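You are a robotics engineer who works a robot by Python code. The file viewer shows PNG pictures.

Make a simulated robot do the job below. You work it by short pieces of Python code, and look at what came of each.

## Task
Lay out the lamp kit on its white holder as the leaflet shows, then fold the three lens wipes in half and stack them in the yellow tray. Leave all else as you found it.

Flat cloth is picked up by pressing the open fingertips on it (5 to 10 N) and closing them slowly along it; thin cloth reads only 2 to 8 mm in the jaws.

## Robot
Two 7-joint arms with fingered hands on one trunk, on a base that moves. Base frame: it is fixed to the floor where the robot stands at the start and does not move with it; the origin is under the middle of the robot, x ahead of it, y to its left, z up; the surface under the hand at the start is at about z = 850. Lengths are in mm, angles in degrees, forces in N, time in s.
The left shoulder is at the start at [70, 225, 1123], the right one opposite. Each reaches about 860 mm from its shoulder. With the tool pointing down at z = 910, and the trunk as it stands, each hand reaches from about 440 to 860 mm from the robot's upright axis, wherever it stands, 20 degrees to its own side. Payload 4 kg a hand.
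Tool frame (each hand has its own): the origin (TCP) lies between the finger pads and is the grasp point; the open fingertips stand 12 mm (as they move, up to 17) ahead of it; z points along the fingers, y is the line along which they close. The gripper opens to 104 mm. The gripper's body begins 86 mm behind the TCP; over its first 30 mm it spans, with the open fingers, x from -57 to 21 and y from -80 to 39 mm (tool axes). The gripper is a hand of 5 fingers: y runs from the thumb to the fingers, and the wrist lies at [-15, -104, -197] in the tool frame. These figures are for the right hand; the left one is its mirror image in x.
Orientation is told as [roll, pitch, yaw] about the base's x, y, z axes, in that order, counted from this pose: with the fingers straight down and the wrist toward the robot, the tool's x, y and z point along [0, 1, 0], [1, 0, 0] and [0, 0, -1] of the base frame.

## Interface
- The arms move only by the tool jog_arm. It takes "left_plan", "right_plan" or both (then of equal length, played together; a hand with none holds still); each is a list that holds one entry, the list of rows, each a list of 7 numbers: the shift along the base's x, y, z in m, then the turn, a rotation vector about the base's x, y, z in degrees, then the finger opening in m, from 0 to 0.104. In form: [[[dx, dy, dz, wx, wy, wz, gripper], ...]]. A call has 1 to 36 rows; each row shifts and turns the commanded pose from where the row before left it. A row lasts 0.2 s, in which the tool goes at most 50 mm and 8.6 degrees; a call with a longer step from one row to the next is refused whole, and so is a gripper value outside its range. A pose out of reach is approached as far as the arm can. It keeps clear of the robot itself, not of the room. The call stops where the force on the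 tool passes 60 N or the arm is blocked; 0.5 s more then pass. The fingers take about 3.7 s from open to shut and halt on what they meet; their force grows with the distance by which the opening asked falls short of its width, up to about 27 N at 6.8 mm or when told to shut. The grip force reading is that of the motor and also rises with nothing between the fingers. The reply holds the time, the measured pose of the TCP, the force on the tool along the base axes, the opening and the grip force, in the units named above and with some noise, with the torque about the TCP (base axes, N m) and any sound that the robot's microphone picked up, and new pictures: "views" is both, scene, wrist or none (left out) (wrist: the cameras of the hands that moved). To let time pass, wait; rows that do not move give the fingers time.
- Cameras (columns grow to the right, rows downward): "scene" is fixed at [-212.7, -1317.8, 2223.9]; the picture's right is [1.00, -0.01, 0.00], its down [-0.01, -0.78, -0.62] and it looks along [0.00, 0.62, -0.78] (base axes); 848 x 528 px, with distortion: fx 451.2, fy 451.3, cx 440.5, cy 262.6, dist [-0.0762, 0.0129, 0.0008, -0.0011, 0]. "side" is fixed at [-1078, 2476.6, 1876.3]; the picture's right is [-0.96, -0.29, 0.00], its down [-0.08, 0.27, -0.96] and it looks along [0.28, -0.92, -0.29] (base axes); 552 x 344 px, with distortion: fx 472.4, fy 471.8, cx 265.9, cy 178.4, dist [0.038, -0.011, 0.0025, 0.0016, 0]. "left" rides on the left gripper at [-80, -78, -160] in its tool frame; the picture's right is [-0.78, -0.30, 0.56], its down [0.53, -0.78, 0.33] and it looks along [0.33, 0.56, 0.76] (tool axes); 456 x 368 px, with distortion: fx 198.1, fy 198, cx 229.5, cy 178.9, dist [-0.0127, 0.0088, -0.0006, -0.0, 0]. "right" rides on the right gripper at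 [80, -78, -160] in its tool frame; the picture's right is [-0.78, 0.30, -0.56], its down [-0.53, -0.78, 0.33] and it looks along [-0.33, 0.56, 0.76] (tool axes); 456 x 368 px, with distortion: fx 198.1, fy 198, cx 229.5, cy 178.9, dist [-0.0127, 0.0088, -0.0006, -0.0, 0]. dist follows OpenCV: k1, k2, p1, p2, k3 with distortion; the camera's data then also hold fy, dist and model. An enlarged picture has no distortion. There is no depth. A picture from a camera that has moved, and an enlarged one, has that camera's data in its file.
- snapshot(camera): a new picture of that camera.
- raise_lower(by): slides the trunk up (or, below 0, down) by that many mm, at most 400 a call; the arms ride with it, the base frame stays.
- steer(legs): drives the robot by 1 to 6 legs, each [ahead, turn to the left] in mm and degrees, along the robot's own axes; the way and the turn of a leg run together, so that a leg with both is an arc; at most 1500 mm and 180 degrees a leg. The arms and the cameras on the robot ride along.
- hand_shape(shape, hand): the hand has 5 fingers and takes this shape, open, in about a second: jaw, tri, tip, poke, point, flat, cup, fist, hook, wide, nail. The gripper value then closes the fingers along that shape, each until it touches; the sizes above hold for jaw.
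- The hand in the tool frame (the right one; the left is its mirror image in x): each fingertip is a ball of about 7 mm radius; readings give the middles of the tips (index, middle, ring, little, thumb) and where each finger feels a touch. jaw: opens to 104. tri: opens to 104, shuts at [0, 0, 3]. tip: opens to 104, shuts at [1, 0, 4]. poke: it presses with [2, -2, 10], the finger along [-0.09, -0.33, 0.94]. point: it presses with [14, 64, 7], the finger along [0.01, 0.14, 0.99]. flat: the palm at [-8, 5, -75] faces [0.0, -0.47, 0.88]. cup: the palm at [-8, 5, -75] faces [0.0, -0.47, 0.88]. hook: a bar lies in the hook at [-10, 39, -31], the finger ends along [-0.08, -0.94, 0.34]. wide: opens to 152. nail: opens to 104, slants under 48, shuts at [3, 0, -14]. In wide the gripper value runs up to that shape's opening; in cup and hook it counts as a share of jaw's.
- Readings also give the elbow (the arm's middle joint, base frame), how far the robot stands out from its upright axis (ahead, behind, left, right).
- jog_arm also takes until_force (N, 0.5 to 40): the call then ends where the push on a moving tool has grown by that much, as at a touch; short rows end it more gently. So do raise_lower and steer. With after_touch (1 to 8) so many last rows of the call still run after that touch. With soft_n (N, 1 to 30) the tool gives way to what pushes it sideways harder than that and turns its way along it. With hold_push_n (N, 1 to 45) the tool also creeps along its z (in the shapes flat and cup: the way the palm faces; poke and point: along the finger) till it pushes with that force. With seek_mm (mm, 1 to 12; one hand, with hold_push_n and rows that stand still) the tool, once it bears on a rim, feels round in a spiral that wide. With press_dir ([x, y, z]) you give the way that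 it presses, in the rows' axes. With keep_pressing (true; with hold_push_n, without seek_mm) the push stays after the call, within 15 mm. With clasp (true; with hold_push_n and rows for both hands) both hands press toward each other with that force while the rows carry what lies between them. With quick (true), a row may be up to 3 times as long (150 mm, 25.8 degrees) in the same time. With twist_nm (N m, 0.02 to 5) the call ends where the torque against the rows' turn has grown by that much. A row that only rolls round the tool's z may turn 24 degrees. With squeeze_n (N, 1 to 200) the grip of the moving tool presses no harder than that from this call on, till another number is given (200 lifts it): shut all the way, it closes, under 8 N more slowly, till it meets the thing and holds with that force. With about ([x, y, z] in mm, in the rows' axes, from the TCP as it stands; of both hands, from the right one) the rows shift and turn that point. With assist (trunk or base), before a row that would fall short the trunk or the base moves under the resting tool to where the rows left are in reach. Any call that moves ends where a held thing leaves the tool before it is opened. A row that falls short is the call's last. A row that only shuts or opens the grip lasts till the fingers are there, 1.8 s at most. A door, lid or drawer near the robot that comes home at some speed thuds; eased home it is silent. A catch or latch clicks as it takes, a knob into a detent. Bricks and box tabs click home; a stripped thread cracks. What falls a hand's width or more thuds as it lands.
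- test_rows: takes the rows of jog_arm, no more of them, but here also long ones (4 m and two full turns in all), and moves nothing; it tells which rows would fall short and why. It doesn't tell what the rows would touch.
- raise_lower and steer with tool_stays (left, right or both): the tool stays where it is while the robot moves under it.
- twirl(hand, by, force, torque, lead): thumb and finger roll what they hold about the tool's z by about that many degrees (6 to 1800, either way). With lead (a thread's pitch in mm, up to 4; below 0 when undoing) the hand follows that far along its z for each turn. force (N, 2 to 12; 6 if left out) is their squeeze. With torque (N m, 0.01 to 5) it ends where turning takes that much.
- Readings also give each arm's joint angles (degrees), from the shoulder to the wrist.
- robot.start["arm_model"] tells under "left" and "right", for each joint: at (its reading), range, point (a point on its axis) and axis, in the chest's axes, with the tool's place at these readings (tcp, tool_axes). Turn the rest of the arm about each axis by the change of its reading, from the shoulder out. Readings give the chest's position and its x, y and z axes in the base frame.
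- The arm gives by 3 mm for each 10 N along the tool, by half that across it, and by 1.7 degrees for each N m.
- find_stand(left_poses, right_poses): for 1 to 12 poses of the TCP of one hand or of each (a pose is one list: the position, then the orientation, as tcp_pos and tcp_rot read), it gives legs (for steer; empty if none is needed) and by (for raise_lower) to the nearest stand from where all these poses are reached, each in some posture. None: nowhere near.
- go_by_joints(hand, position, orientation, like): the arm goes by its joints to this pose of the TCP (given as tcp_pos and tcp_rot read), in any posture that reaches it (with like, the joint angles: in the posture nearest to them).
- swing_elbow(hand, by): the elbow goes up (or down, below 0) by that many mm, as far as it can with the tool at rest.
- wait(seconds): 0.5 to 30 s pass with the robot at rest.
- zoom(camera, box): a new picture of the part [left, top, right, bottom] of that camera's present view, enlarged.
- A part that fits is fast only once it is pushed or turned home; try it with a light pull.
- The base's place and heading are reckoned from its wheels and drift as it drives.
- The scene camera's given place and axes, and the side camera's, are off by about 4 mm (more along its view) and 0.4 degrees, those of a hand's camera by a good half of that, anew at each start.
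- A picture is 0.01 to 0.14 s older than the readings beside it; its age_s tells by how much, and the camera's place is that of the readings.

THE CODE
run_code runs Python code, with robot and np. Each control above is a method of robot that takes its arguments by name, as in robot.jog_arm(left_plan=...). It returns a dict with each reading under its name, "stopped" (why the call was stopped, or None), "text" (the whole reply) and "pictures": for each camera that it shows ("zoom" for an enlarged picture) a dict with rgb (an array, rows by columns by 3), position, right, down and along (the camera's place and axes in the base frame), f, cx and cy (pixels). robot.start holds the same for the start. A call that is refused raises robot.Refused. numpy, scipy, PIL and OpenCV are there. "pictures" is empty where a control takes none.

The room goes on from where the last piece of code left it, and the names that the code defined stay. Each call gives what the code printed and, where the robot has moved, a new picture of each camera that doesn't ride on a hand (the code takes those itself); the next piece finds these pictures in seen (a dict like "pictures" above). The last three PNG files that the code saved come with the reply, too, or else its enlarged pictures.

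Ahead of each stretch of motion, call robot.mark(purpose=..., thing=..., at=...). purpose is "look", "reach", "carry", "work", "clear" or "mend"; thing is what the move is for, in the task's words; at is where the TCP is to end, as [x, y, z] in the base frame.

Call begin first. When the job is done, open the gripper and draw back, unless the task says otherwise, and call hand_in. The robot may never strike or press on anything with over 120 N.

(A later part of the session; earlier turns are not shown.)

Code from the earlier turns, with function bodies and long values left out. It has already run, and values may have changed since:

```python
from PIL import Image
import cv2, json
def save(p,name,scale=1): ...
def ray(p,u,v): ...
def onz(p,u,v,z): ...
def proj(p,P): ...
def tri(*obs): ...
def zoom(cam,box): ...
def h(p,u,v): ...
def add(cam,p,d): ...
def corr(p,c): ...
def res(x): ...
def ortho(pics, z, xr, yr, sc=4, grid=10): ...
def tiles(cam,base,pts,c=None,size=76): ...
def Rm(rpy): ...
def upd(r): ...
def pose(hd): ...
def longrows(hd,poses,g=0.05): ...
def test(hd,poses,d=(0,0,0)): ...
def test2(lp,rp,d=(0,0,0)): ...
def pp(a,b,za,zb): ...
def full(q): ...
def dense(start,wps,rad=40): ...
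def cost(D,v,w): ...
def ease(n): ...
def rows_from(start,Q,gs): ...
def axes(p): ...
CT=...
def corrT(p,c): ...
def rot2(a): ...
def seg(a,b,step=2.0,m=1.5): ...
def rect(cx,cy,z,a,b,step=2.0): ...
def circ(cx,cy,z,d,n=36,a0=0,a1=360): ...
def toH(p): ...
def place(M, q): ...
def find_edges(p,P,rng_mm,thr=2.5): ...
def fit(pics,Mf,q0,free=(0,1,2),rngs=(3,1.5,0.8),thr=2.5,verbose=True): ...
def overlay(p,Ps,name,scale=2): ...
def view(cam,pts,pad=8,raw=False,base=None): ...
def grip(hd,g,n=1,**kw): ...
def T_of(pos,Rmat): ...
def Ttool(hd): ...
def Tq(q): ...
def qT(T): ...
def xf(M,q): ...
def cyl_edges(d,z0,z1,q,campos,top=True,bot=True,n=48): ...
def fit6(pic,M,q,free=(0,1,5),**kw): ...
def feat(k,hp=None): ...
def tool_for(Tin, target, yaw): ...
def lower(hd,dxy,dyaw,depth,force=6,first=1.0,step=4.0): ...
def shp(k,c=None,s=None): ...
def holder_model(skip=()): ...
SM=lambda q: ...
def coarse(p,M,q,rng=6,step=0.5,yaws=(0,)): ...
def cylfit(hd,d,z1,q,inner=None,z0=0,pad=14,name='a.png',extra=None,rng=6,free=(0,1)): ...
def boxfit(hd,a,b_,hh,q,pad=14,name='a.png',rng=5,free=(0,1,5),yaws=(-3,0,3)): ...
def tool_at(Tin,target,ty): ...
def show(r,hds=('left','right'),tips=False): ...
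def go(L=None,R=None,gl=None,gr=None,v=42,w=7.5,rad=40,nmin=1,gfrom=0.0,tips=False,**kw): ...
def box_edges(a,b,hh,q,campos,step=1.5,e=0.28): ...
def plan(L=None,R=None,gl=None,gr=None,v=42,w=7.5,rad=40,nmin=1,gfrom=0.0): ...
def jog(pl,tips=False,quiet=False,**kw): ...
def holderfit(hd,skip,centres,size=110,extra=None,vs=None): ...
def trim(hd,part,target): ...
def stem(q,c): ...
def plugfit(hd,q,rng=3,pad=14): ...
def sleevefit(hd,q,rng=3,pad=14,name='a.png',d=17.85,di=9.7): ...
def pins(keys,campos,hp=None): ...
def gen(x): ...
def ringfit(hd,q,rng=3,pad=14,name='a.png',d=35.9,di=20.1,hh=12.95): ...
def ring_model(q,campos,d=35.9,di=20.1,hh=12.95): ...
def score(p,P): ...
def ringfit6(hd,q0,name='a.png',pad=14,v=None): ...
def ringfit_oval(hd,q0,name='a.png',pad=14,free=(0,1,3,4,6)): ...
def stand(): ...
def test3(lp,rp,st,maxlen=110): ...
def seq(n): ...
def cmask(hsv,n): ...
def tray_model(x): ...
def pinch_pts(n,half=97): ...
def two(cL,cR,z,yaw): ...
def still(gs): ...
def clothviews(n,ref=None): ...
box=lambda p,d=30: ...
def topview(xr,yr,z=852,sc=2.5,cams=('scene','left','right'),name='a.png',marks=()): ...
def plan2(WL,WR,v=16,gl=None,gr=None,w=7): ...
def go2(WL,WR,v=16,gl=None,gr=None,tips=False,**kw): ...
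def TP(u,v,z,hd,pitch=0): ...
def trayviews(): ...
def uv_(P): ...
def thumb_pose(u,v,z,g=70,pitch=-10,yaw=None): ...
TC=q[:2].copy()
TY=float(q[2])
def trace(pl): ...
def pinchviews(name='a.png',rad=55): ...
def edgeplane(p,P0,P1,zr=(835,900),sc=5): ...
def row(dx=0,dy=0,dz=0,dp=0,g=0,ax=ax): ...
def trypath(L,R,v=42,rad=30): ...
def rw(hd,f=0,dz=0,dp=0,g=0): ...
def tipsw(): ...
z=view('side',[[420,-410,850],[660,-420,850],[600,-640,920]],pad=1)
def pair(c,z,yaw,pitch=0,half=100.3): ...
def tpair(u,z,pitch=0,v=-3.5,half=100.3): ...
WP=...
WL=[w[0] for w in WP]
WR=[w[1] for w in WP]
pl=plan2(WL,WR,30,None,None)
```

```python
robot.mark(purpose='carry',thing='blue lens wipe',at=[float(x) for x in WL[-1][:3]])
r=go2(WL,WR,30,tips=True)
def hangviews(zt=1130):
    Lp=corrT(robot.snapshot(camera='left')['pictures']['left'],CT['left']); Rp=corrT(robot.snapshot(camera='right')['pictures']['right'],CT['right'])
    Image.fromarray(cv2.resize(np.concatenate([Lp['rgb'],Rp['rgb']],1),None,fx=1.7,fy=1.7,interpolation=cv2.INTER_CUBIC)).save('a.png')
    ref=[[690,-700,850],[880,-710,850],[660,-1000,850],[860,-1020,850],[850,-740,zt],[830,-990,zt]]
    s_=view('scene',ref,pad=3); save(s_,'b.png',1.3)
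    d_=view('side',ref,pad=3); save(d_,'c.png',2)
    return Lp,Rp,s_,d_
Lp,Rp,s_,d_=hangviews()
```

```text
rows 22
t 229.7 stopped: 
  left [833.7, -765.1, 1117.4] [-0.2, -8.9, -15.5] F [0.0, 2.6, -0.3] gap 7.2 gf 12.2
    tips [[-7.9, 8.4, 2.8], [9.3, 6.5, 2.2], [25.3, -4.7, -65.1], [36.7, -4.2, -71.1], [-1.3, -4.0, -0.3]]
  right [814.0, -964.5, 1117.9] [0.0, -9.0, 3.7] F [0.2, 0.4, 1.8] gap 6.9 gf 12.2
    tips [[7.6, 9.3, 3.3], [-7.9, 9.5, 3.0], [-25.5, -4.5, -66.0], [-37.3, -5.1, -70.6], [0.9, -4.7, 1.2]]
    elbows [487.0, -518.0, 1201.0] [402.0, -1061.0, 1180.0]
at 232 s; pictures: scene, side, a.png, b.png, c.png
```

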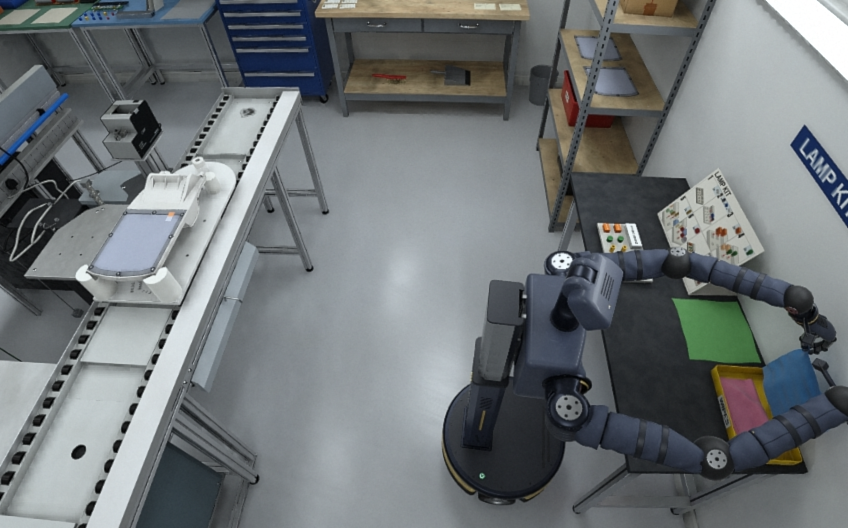

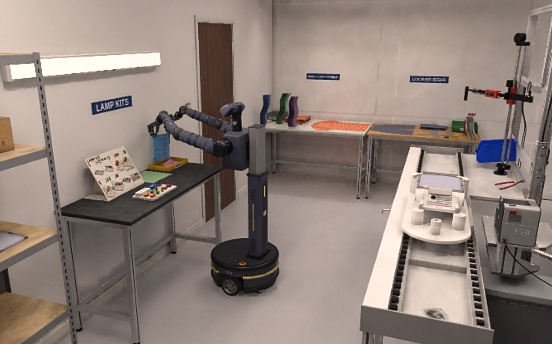

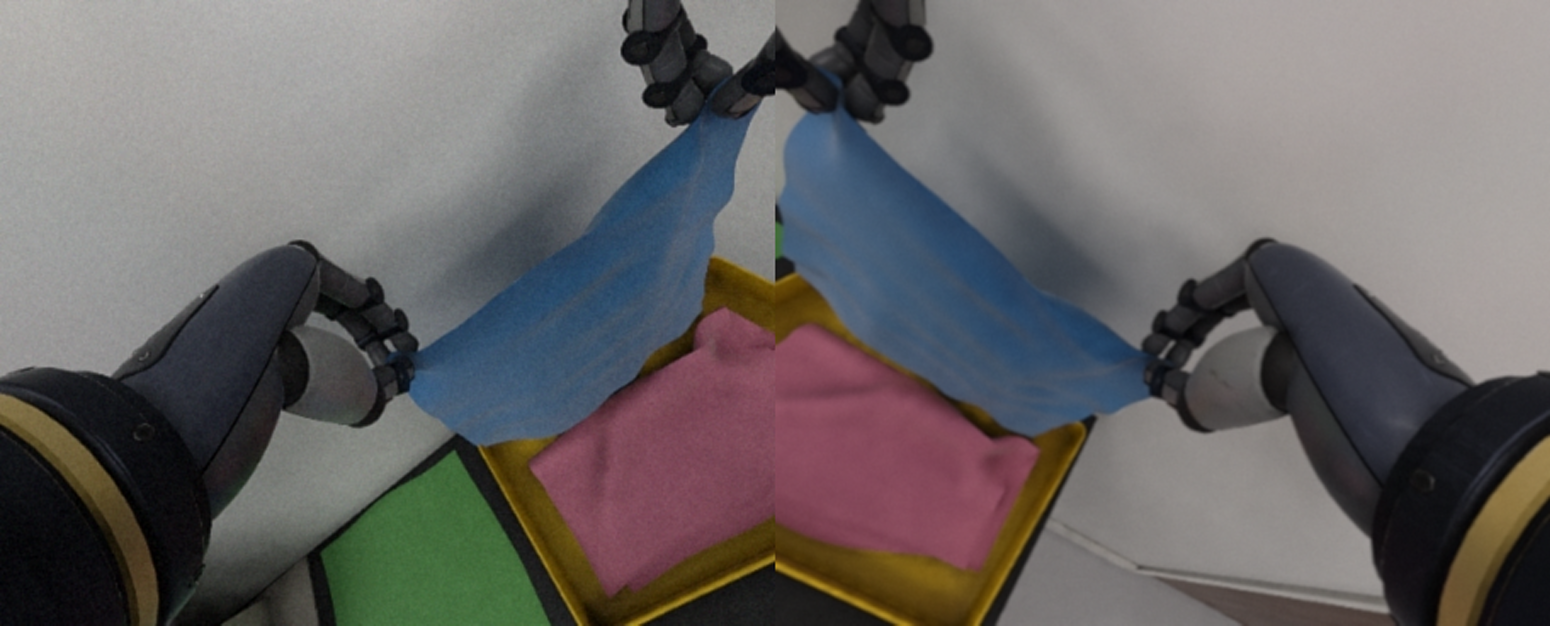

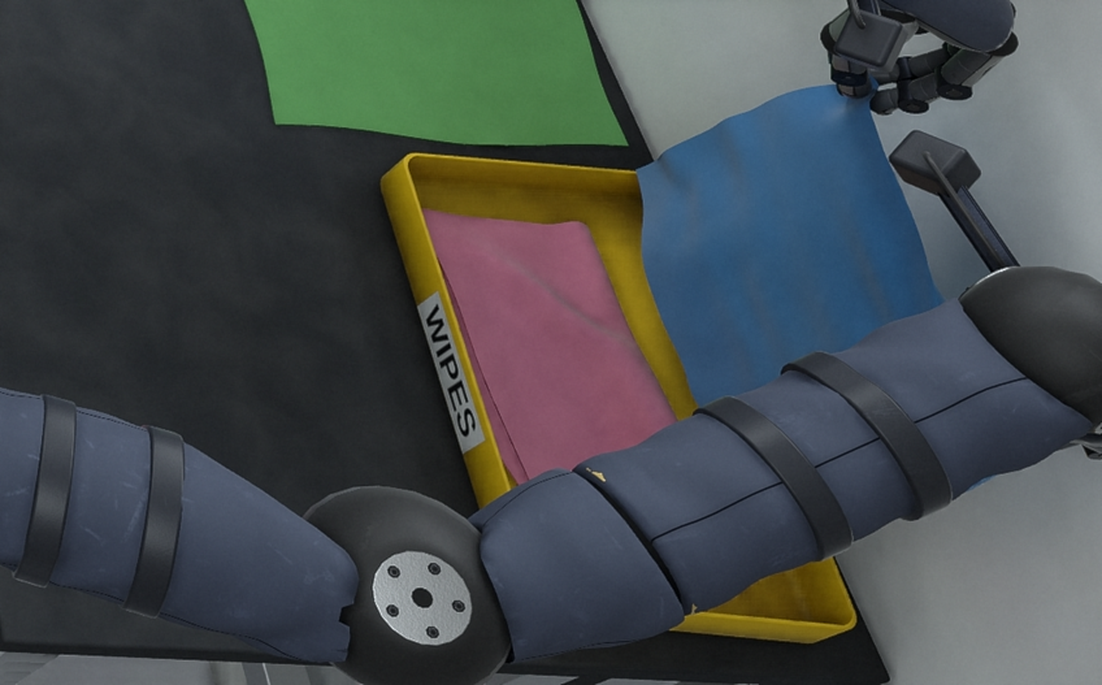

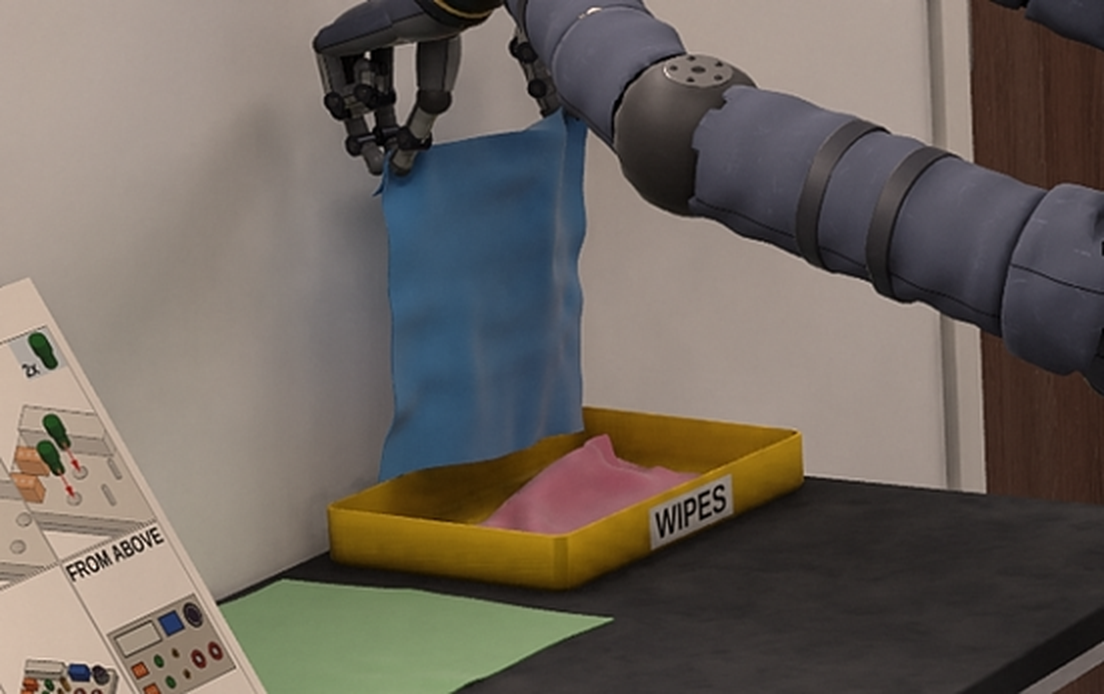

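```python
def tri2(obs):
    A=np.zeros((3,3));b=np.zeros(3)
    for p,u,v in obs:
        o,d=ray(p,u,v); d=d/np.linalg.norm(d); M=np.eye(3)-np.outer(d,d); A+=M; b+=M@o
    X=np.linalg.solve(A,b); return X,[round(float(np.linalg.norm(np.cross(X-ray(p,u,v)[0],ray(p,u,v)[1]/np.linalg.norm(ray(p,u,v)[1])))),1) for p,u,v in obs]
def onv(p,u,v,vv):
    o,d=ray(p,u,v); e=np.r_[rot2(TY)@[0,1],0]; t=(vv-(o-np.r_[TC,0])@e)/(d@e); X=o+t*d; return np.round(np.r_[uv_(X),X[2]],1)
X,e=tri2([(s_,636/1.3,170/1.3),(d_,379/2,478/2)]); print('bottom left',uv_(X),X[2],e)
print('bottom right',onv(d_,583/2,431/2,-128))
print('flap left',onv(d_,374/2,195/2,120))
for nm,p,u,v in(('pinkTL',Lp,611,597),('pinkBL',Lp,632,591),('pink foldL',Lp,530,466),('pinkR',Rp,980-775,570),('pink foldR',Rp,1038-775,445)):
    print(nm,np.round(uv_(onz(p,u/1.7,v/1.7,858)),1))
o=topview((670,890),(-1020,-690),z=858,sc=2.2,name='a.png',cams=('left','right'))
```

```text
bottom left [ 50.46 137.68] 909.892276965148 [1.1, 1.1]
bottom right [  73.2 -128.   877.2]
flap left [  52.3  120.  1097.1]
pinkTL [-82.5 119.4]
pinkBL [-84.9 101.9]
pink foldL [ 29.6 115.5]
pinkR [ -55.4 -139. ]
pink foldR [  55.5 -120.9]
at 232 s; pictures: a.png
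```

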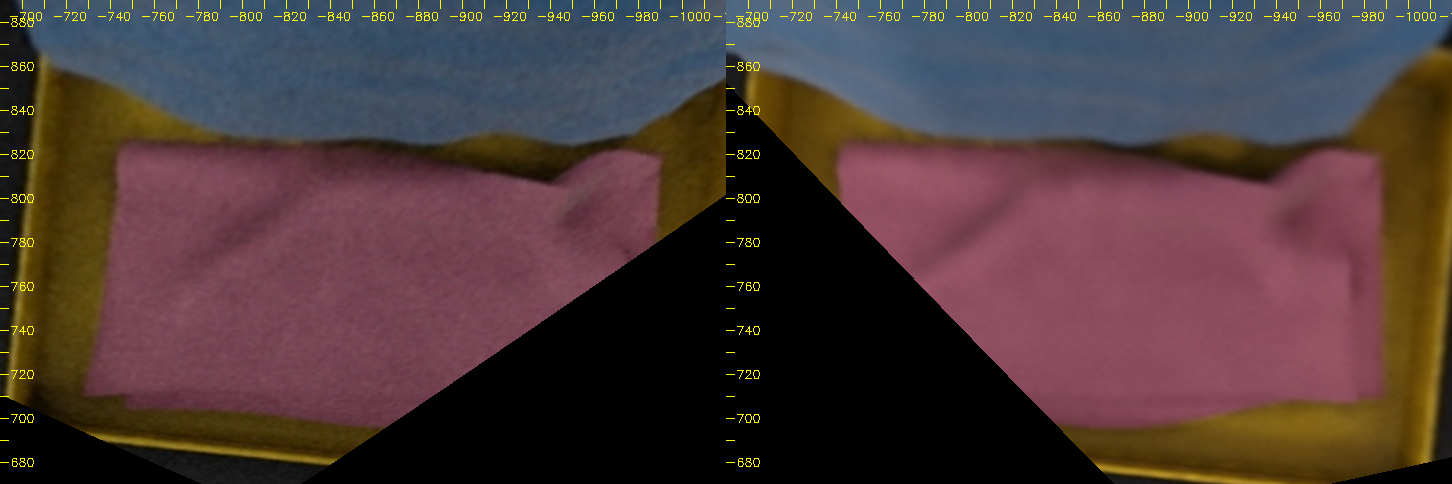

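```python
def T3(u,v,z): return np.r_[TC+rot2(TY)@[u,v],z]
zs={}
ims=[]
for nm,cam,c in(('Ll','left',T3(50,130,905)),('Lr','left',T3(50,-115,895)),('Rl','right',T3(50,130,905)),('Rr','right',T3(50,-115,895))):
    z=view(cam,[c+[a,b,0] for a in(-45,45) for b in(-45,45)],pad=2); zs[nm]=z
    im=cv2.resize(np.clip(z['rgb']*1.4,0,255).astype(np.uint8),None,fx=1.5,fy=1.5,interpolation=cv2.INTER_CUBIC)
    u_,v_=proj(z,c[None])[0]; cv2.circle(im,(int(u_*1.5),int(v_*1.5)),3,(255,0,0),-1); ims.append(im)
print(ims[0].shape)
Image.fromarray(np.concatenate([np.concatenate(ims[:2],1),np.concatenate(ims[2:],1)],0)).save('a.png')
zd=view('side',[T3(50,130,905),T3(50,-115,895),T3(50,-115,860)],pad=1); save(zd,'b.png',2.4)
```

```text
(560, 684, 3)
at 232 s; pictures: a.png, b.png
```

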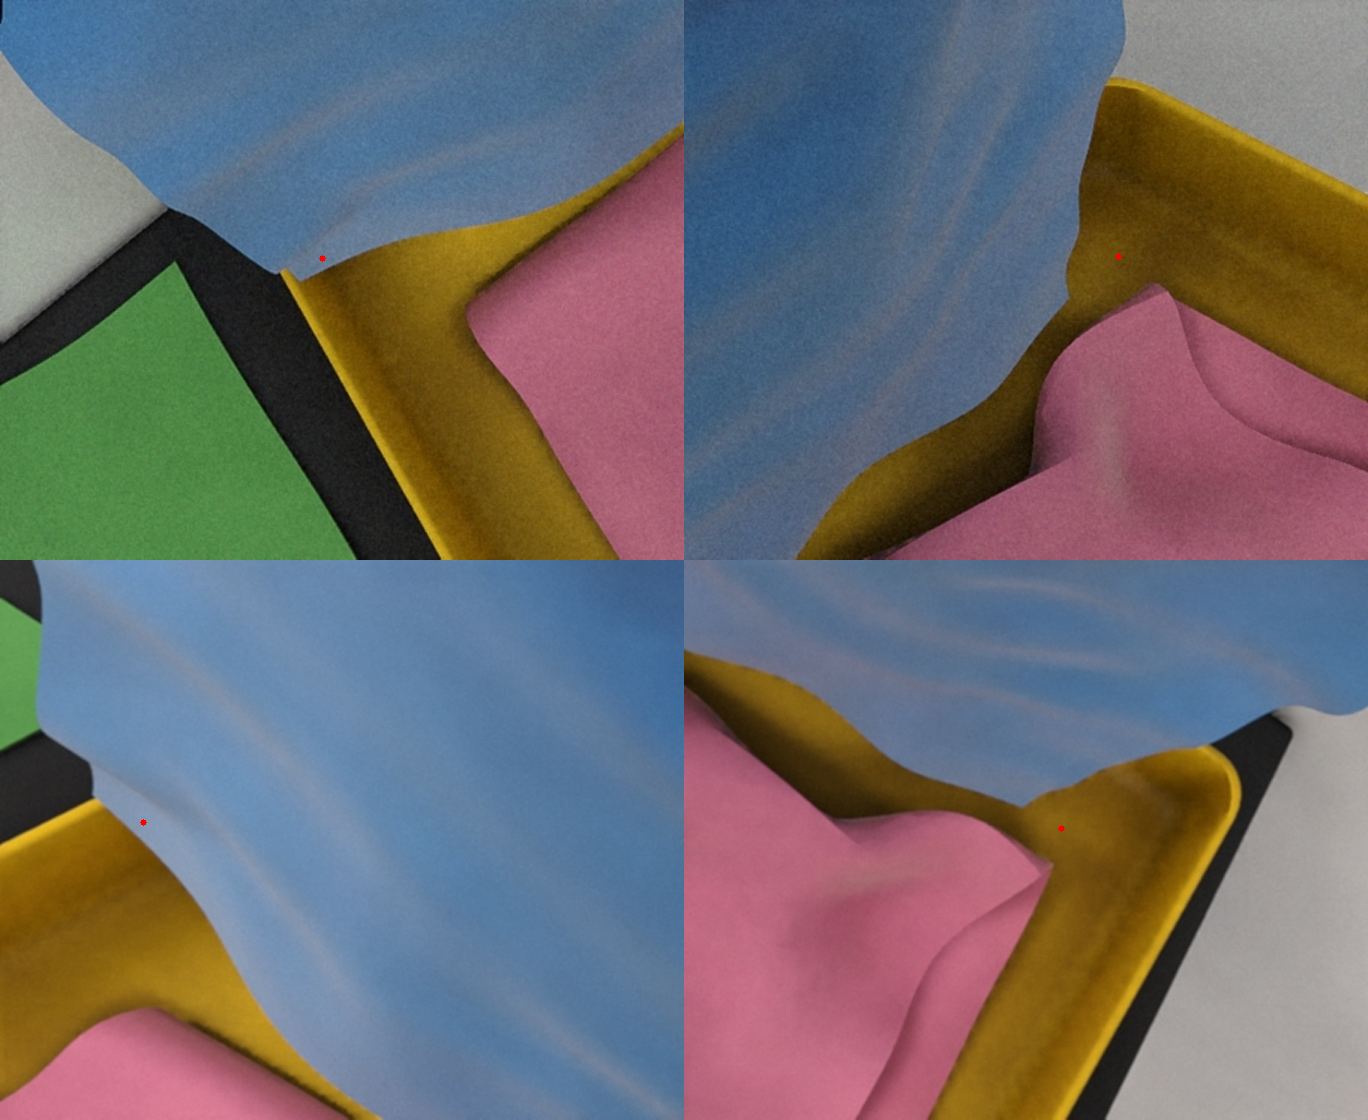

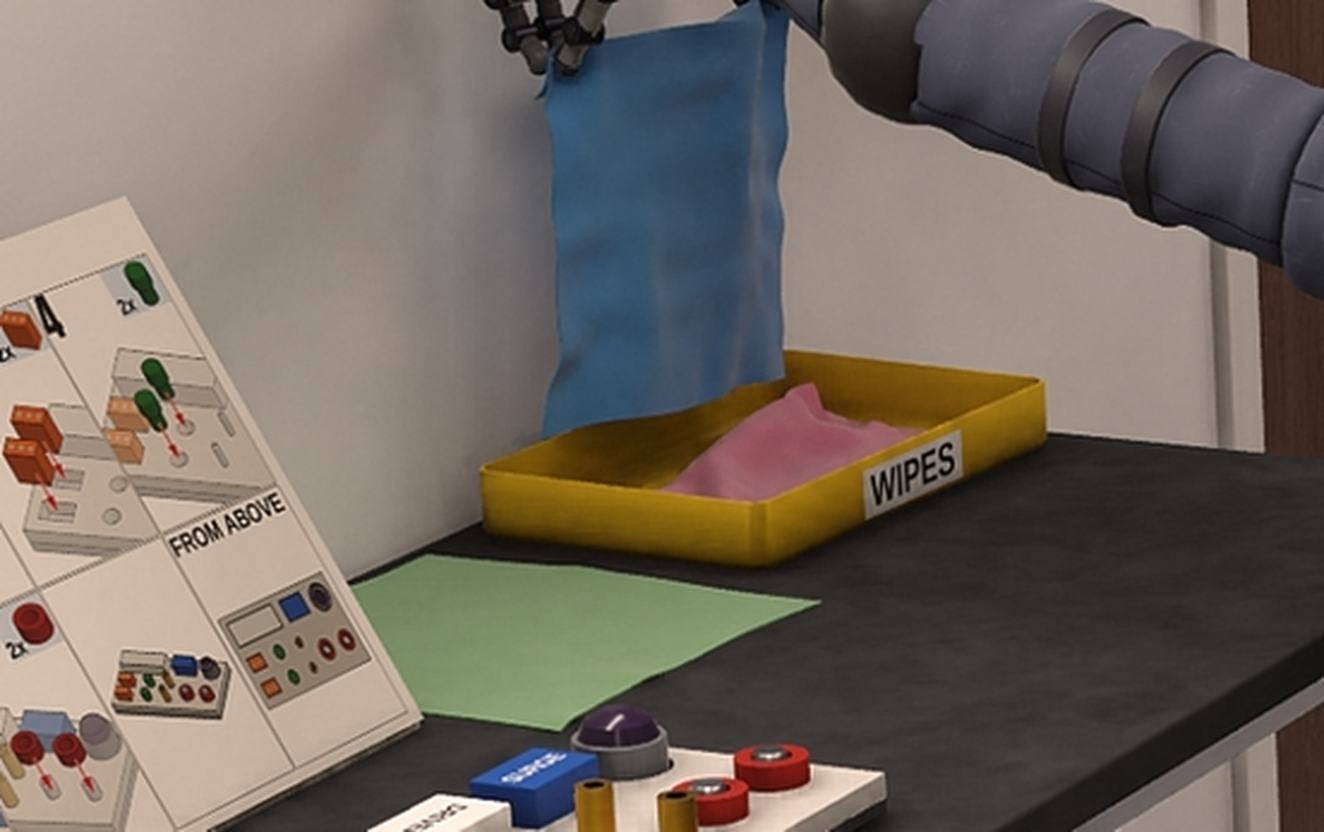

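```python
k=1.5
X,e=tri((zs['Ll'],301/k,283/k),(zs['Rl'],93/k,(796-560)/k),(zd,541/2.4,436/2.4),(s_,636/1.3,170/1.3)); print('BL',np.round(uv_(X),1),round(X[2],1),e)
X,e=tri((zs['Lr'],(1068-684)/k,297/k),(zs['Rr'],(1025-684)/k,(807-560)/k),(zd,785/2.4,378/2.4)); print('BR',np.round(uv_(X),1),round(X[2],1),e)
X,e=tri((zs['Lr'],(1158-684)/k,284/k),(zs['Rr'],(1035-684)/k,(876-560)/k),(zd,810/2.4,383/2.4)); print('pink bump',np.round(uv_(X),1),round(X[2],1),e)
for hd in('left','right'): print(hd,np.round(uv_(pose(hd)[0]),1))
```

```text
BL [ 48.6 137.6] 909.7 [1.9, 1.4, 3.0, 0.9]
BR [  53.7 -105.3] 885.4 [1.4, 1.5, 2.9]
pink bump [  45.4 -118.6] 880.3 [1.4, 2.8, 3.1]
left [45.2 96.6]
right [  45.8 -103.8]
at 232 s; pictures: none, as the robot has not moved
```

```python
def hp(hd,u,v,z,pitch=0,dyaw=0): return [*(TC+rot2(TY)@[u,v]),z,0,pitch,TY+dyaw+(-9.5 if hd=='left' else 9.5)]
vL,vR=96.0,-103.0
way=[(44,1095,1113,-9),(42,1073,1093,-9),(32,1061,1081,-8),(10,1045,1065,-6),(-40,997,1017,-3),(-82,954,974,-2)]
WL=[hp('left',u,vL,a,p) for u,a,b,p in way]; WR=[hp('right',u,vR,b,p) for u,a,b,p in way]
robot.mark(purpose='work',thing='blue lens wipe',at=[float(x) for x in WL[-1][:3]])
r=go2(WL,WR,17,tips=True)
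Lp,Rp,s_,d_=hangviews(1000)
```

```text
rows 15
t 235.0 stopped: 
  left [707.4, -752.5, 953.9] [0.1, -1.9, -15.0] F [0.6, 1.8, 0.7] gap 7.2 gf 12.0
    tips [[-7.9, 8.4, 2.8], [9.3, 6.5, 2.2], [25.3, -4.7, -65.1], [36.7, -4.2, -71.1], [-1.3, -4.0, -0.3]]
  right [687.3, -950.7, 974.0] [0.1, -2.2, 3.8] F [0.4, -0.7, 2.0] gap 6.9 gf 12.0
    tips [[7.6, 9.3, 3.3], [-7.9, 9.5, 3.0], [-25.5, -4.5, -66.0], [-37.3, -5.1, -70.6], [0.9, -5.9, 1.3]]
    elbows [491.0, -420.0, 1133.0] [339.0, -1164.0, 1108.0]
at 235 s; pictures: scene, side, a.png, b.png, c.png
```

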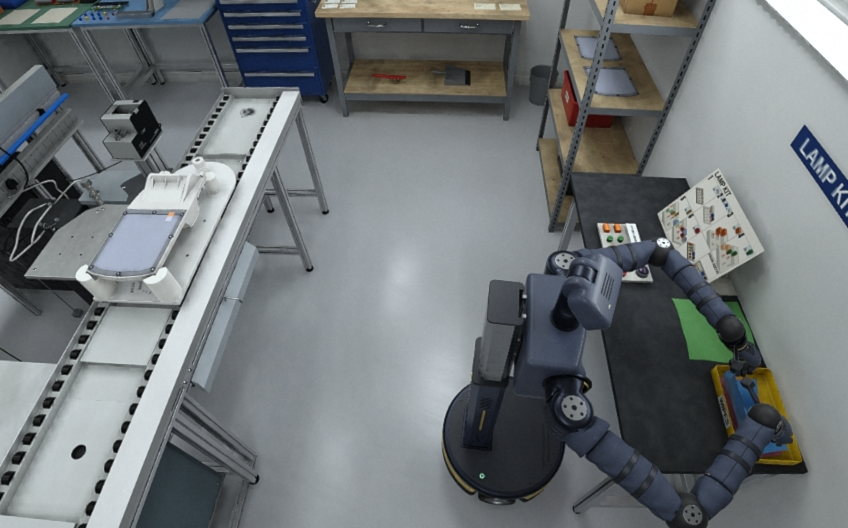

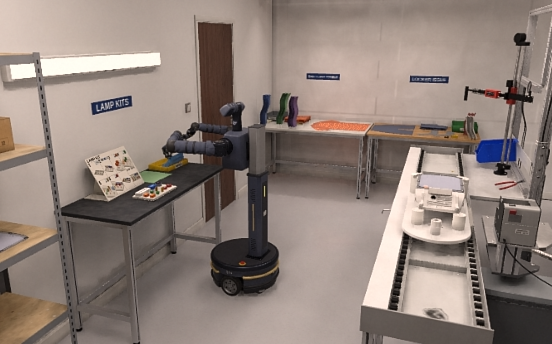

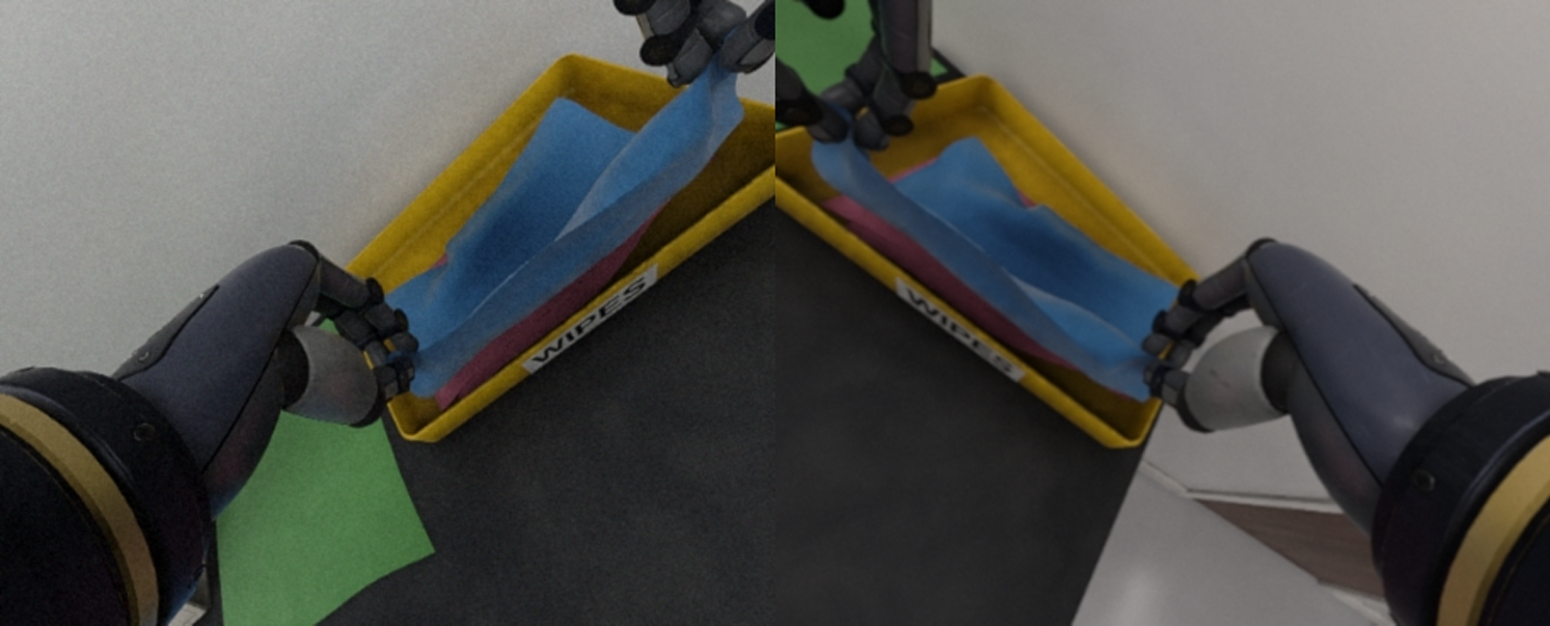

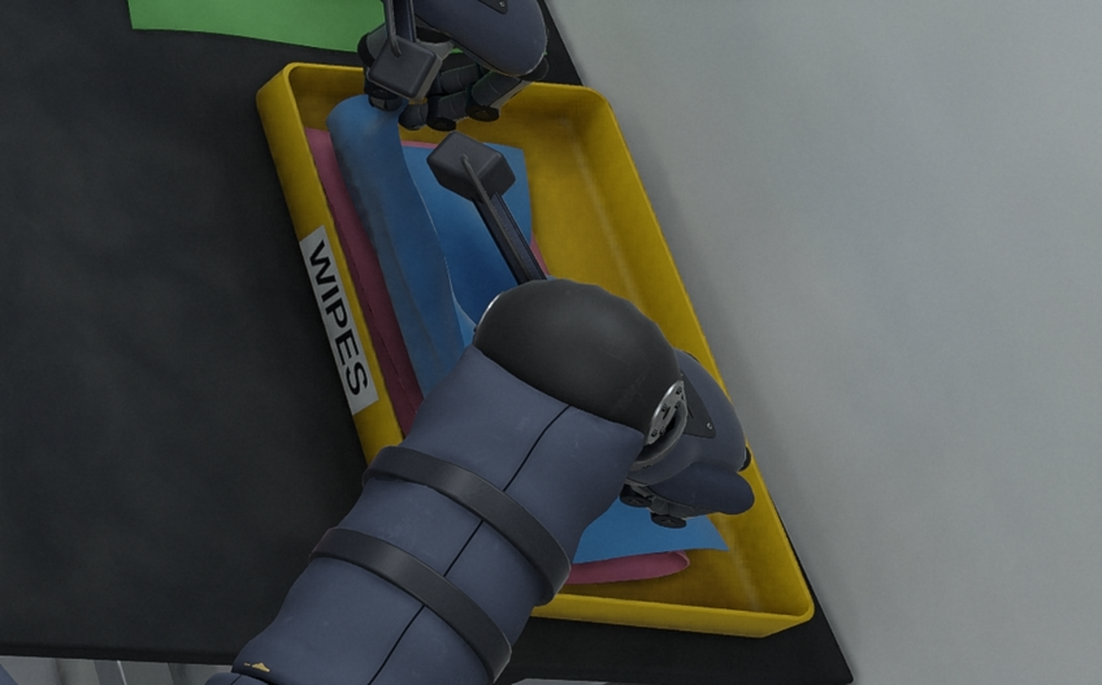

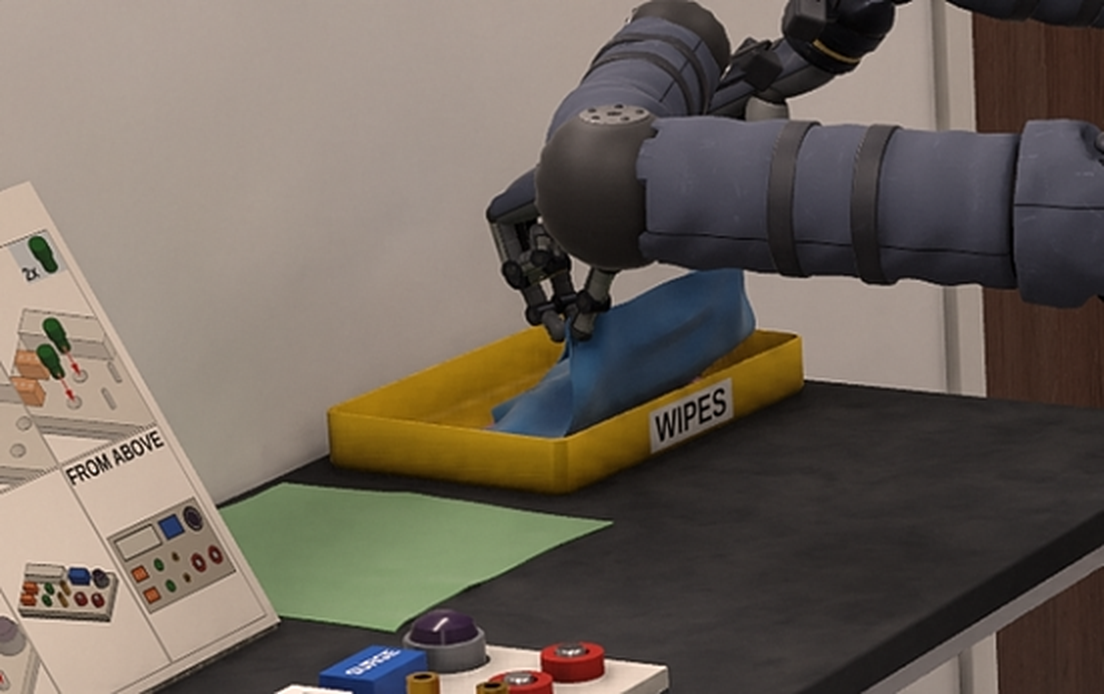

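```python
X,e=tri((s_,523/1.3,148/1.3),(Rp,(977-775)/1.7,138/1.7)); print('BL',np.round(uv_(X),1),round(X[2],1),e)
X2,e=tri((s_,729/1.3,549/1.3),(Lp,558/1.7,97/1.7)); print('BR',np.round(uv_(X2),1),round(X2[2],1),e)
ims=[]; zs={}
for nm,cam,c in(('Lr','left',T3(30,-70,870)),('Rl','right',T3(25,70,870))):
    z=view(cam,[c+[a,b,0] for a in(-55,55) for b in(-80,80)],pad=2); zs[nm]=z
    ims.append(cv2.resize(np.clip(z['rgb']*1.4,0,255).astype(np.uint8),None,fx=1.6,fy=1.6,interpolation=cv2.INTER_CUBIC))
Image.fromarray(np.concatenate(ims,1)).save('a.png')
o=topview((690,890),(-1020,-690),z=868,sc=2.2,name='b.png',cams=('left','right'))
```

```text
BL [ 74.1 132.6] 829.1 [0.4, 0.4]
BR [  60.7 -118.5] 885.1 [1.3, 1.3]
at 235 s; pictures: a.png, b.png
```

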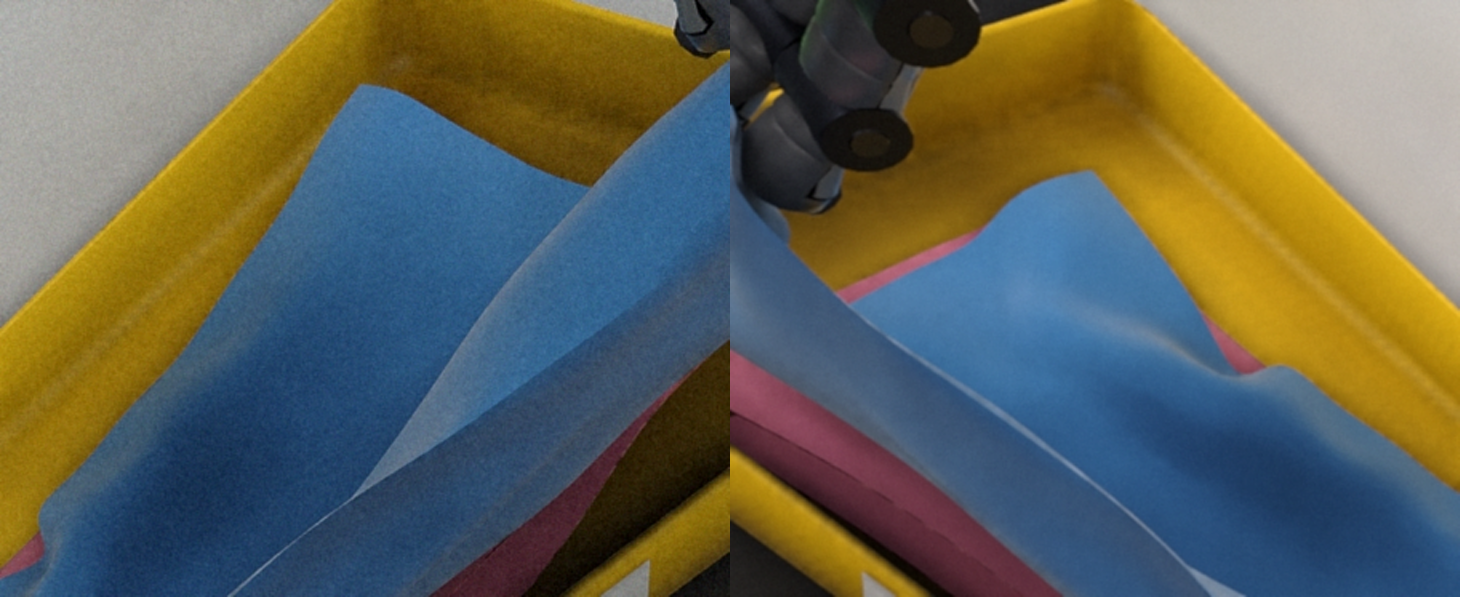

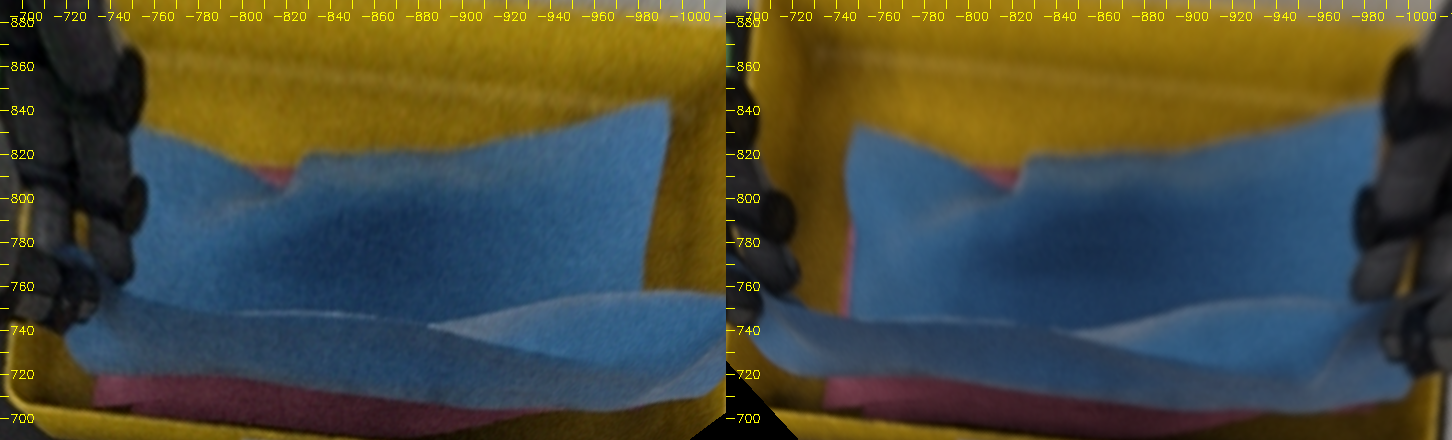

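```python
print('BL',np.round(uv_(onz(s_,523/1.3,148/1.3,860)),1))
wl=[(-62,96,940),(-38,96.5,926),(-18,97,908),(-5,97.5,891),(1,98,882)]
wr=[(-55,-102.5,960),(-22,-101.5,947),(4,-100.5,930),(23,-99.5,911),(32,-99,899)]
dy=[1,3,4.5,5.5,6]
WL=[hp('left',*a,pitch=-3,dyaw=d) for a,d in zip(wl,dy)]; WR=[hp('right',*a,pitch=-3,dyaw=d) for a,d in zip(wr,dy)]
robot.mark(purpose='work',thing='blue lens wipe',at=[float(x) for x in WL[-1][:3]])
r=go2(WL,WR,15,tips=True)
Lp,Rp,s_,d_=trayviews()
o=topview((680,890),(-1020,-690),z=870,sc=2.2,name='c.png',cams=('left','right'))
```

```text
BL [ 51.5 117.7]
rows 12
t 238.0 stopped: 
  left [789.6, -759.3, 882.2] [0.2, -2.9, -9.6] F [-0.4, 2.3, 0.1] gap 7.2 gf 11.6
    tips [[-7.9, 8.4, 2.8], [9.3, 6.5, 2.2], [25.3, -4.7, -65.1], [36.7, -4.2, -71.1], [-1.3, -4.0, -0.3]]
  right [801.2, -958.3, 898.5] [0.0, -3.3, 9.4] F [1.0, -0.5, 1.2] gap 6.9 gf 12.6
    tips [[7.6, 9.3, 3.3], [-7.9, 9.5, 3.0], [-25.5, -4.5, -66.0], [-37.3, -5.1, -70.6], [0.9, -5.9, 1.3]]
    elbows [497.0, -475.0, 1096.0] [393.0, -1086.0, 1077.0]
at 238 s; pictures: scene, side, a.png, b.png, c.png
```

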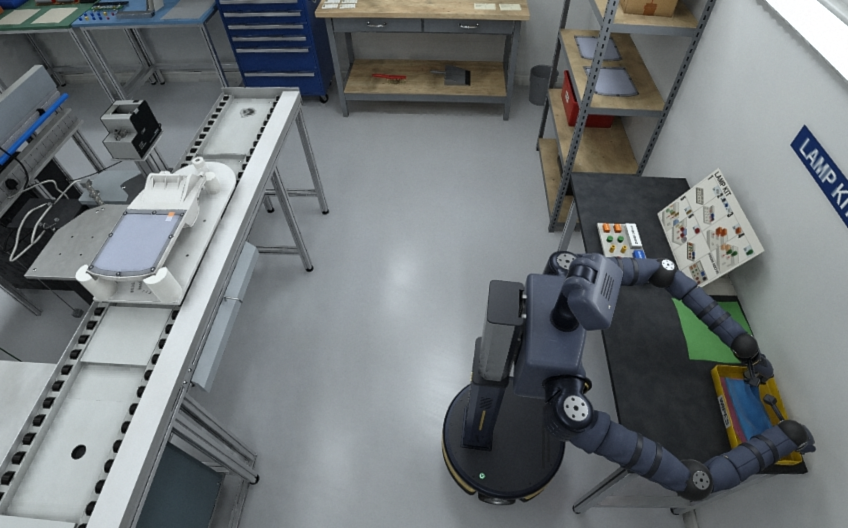

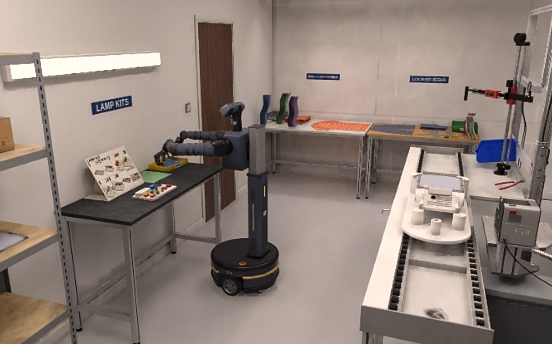

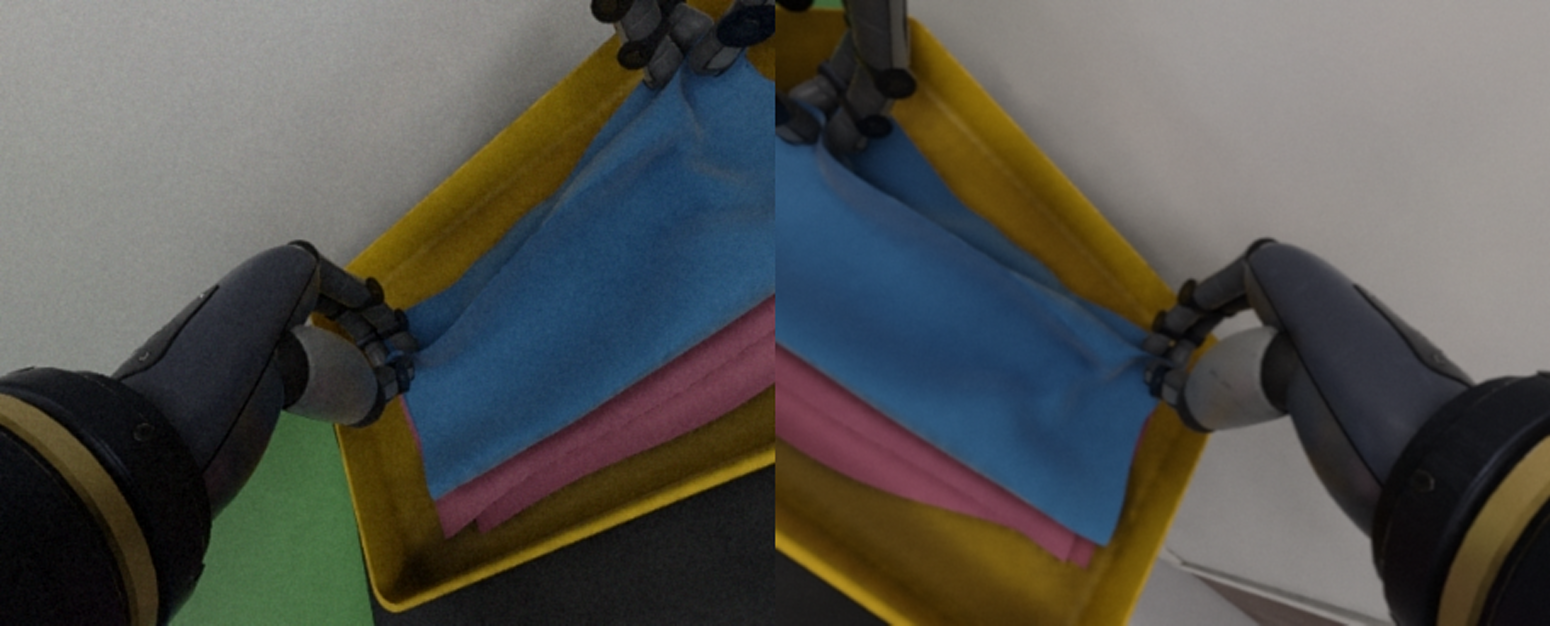

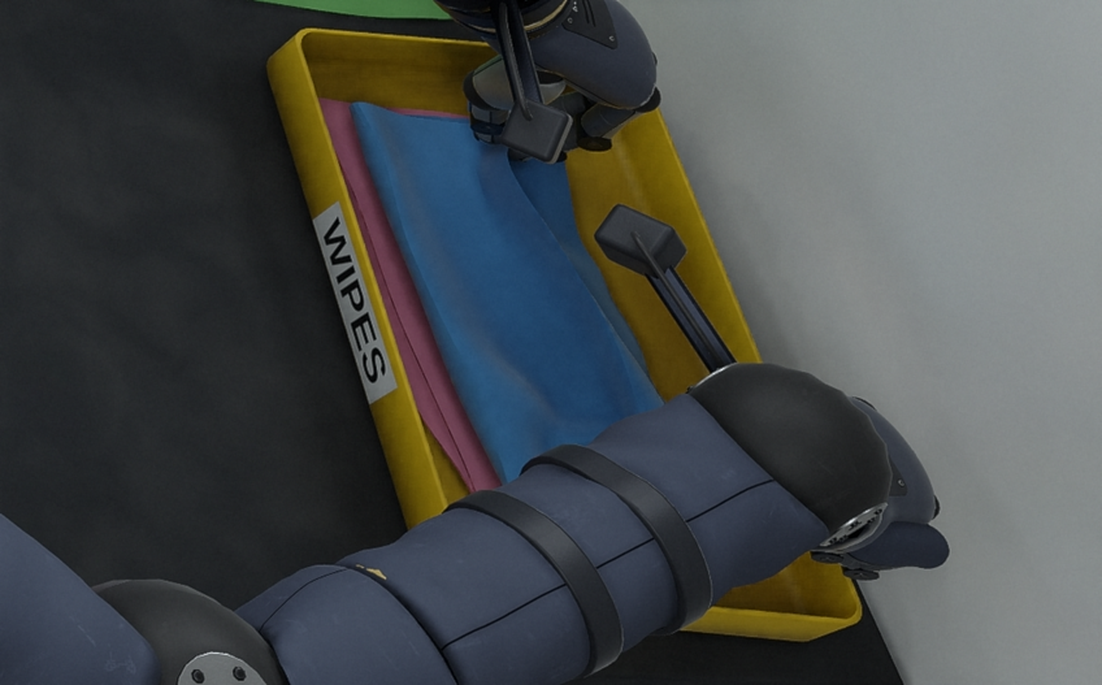

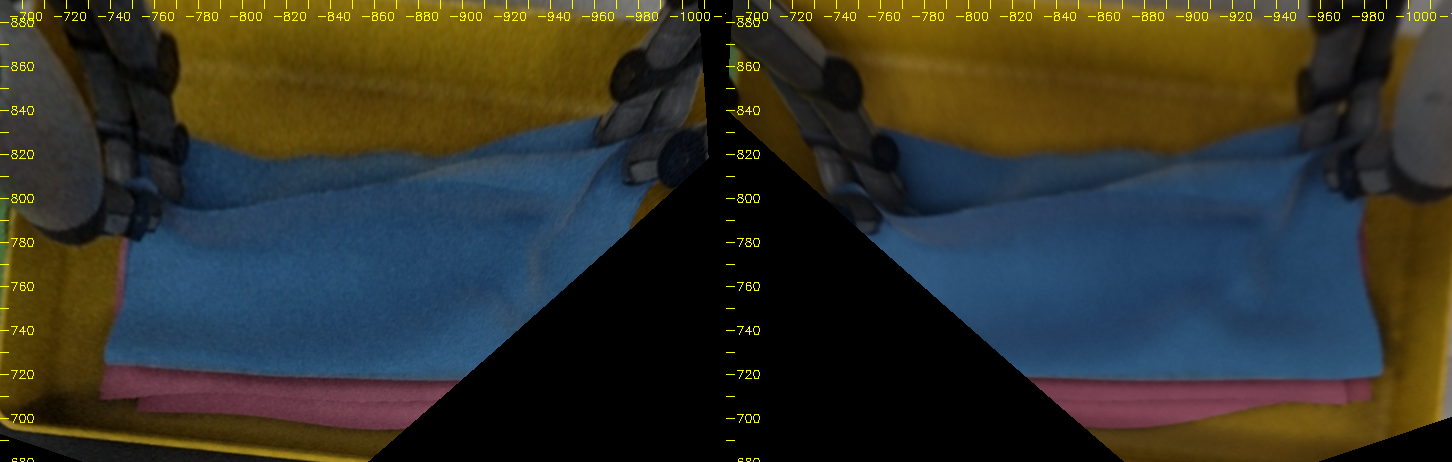

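```python
pinchviews(rad=50)
z=view('side',[T3(-70,120,870),T3(60,120,870),T3(50,-115,900)],pad=1); save(z,'b.png',2.4)
```

```text
at 238 s; pictures: a.png, b.png
```

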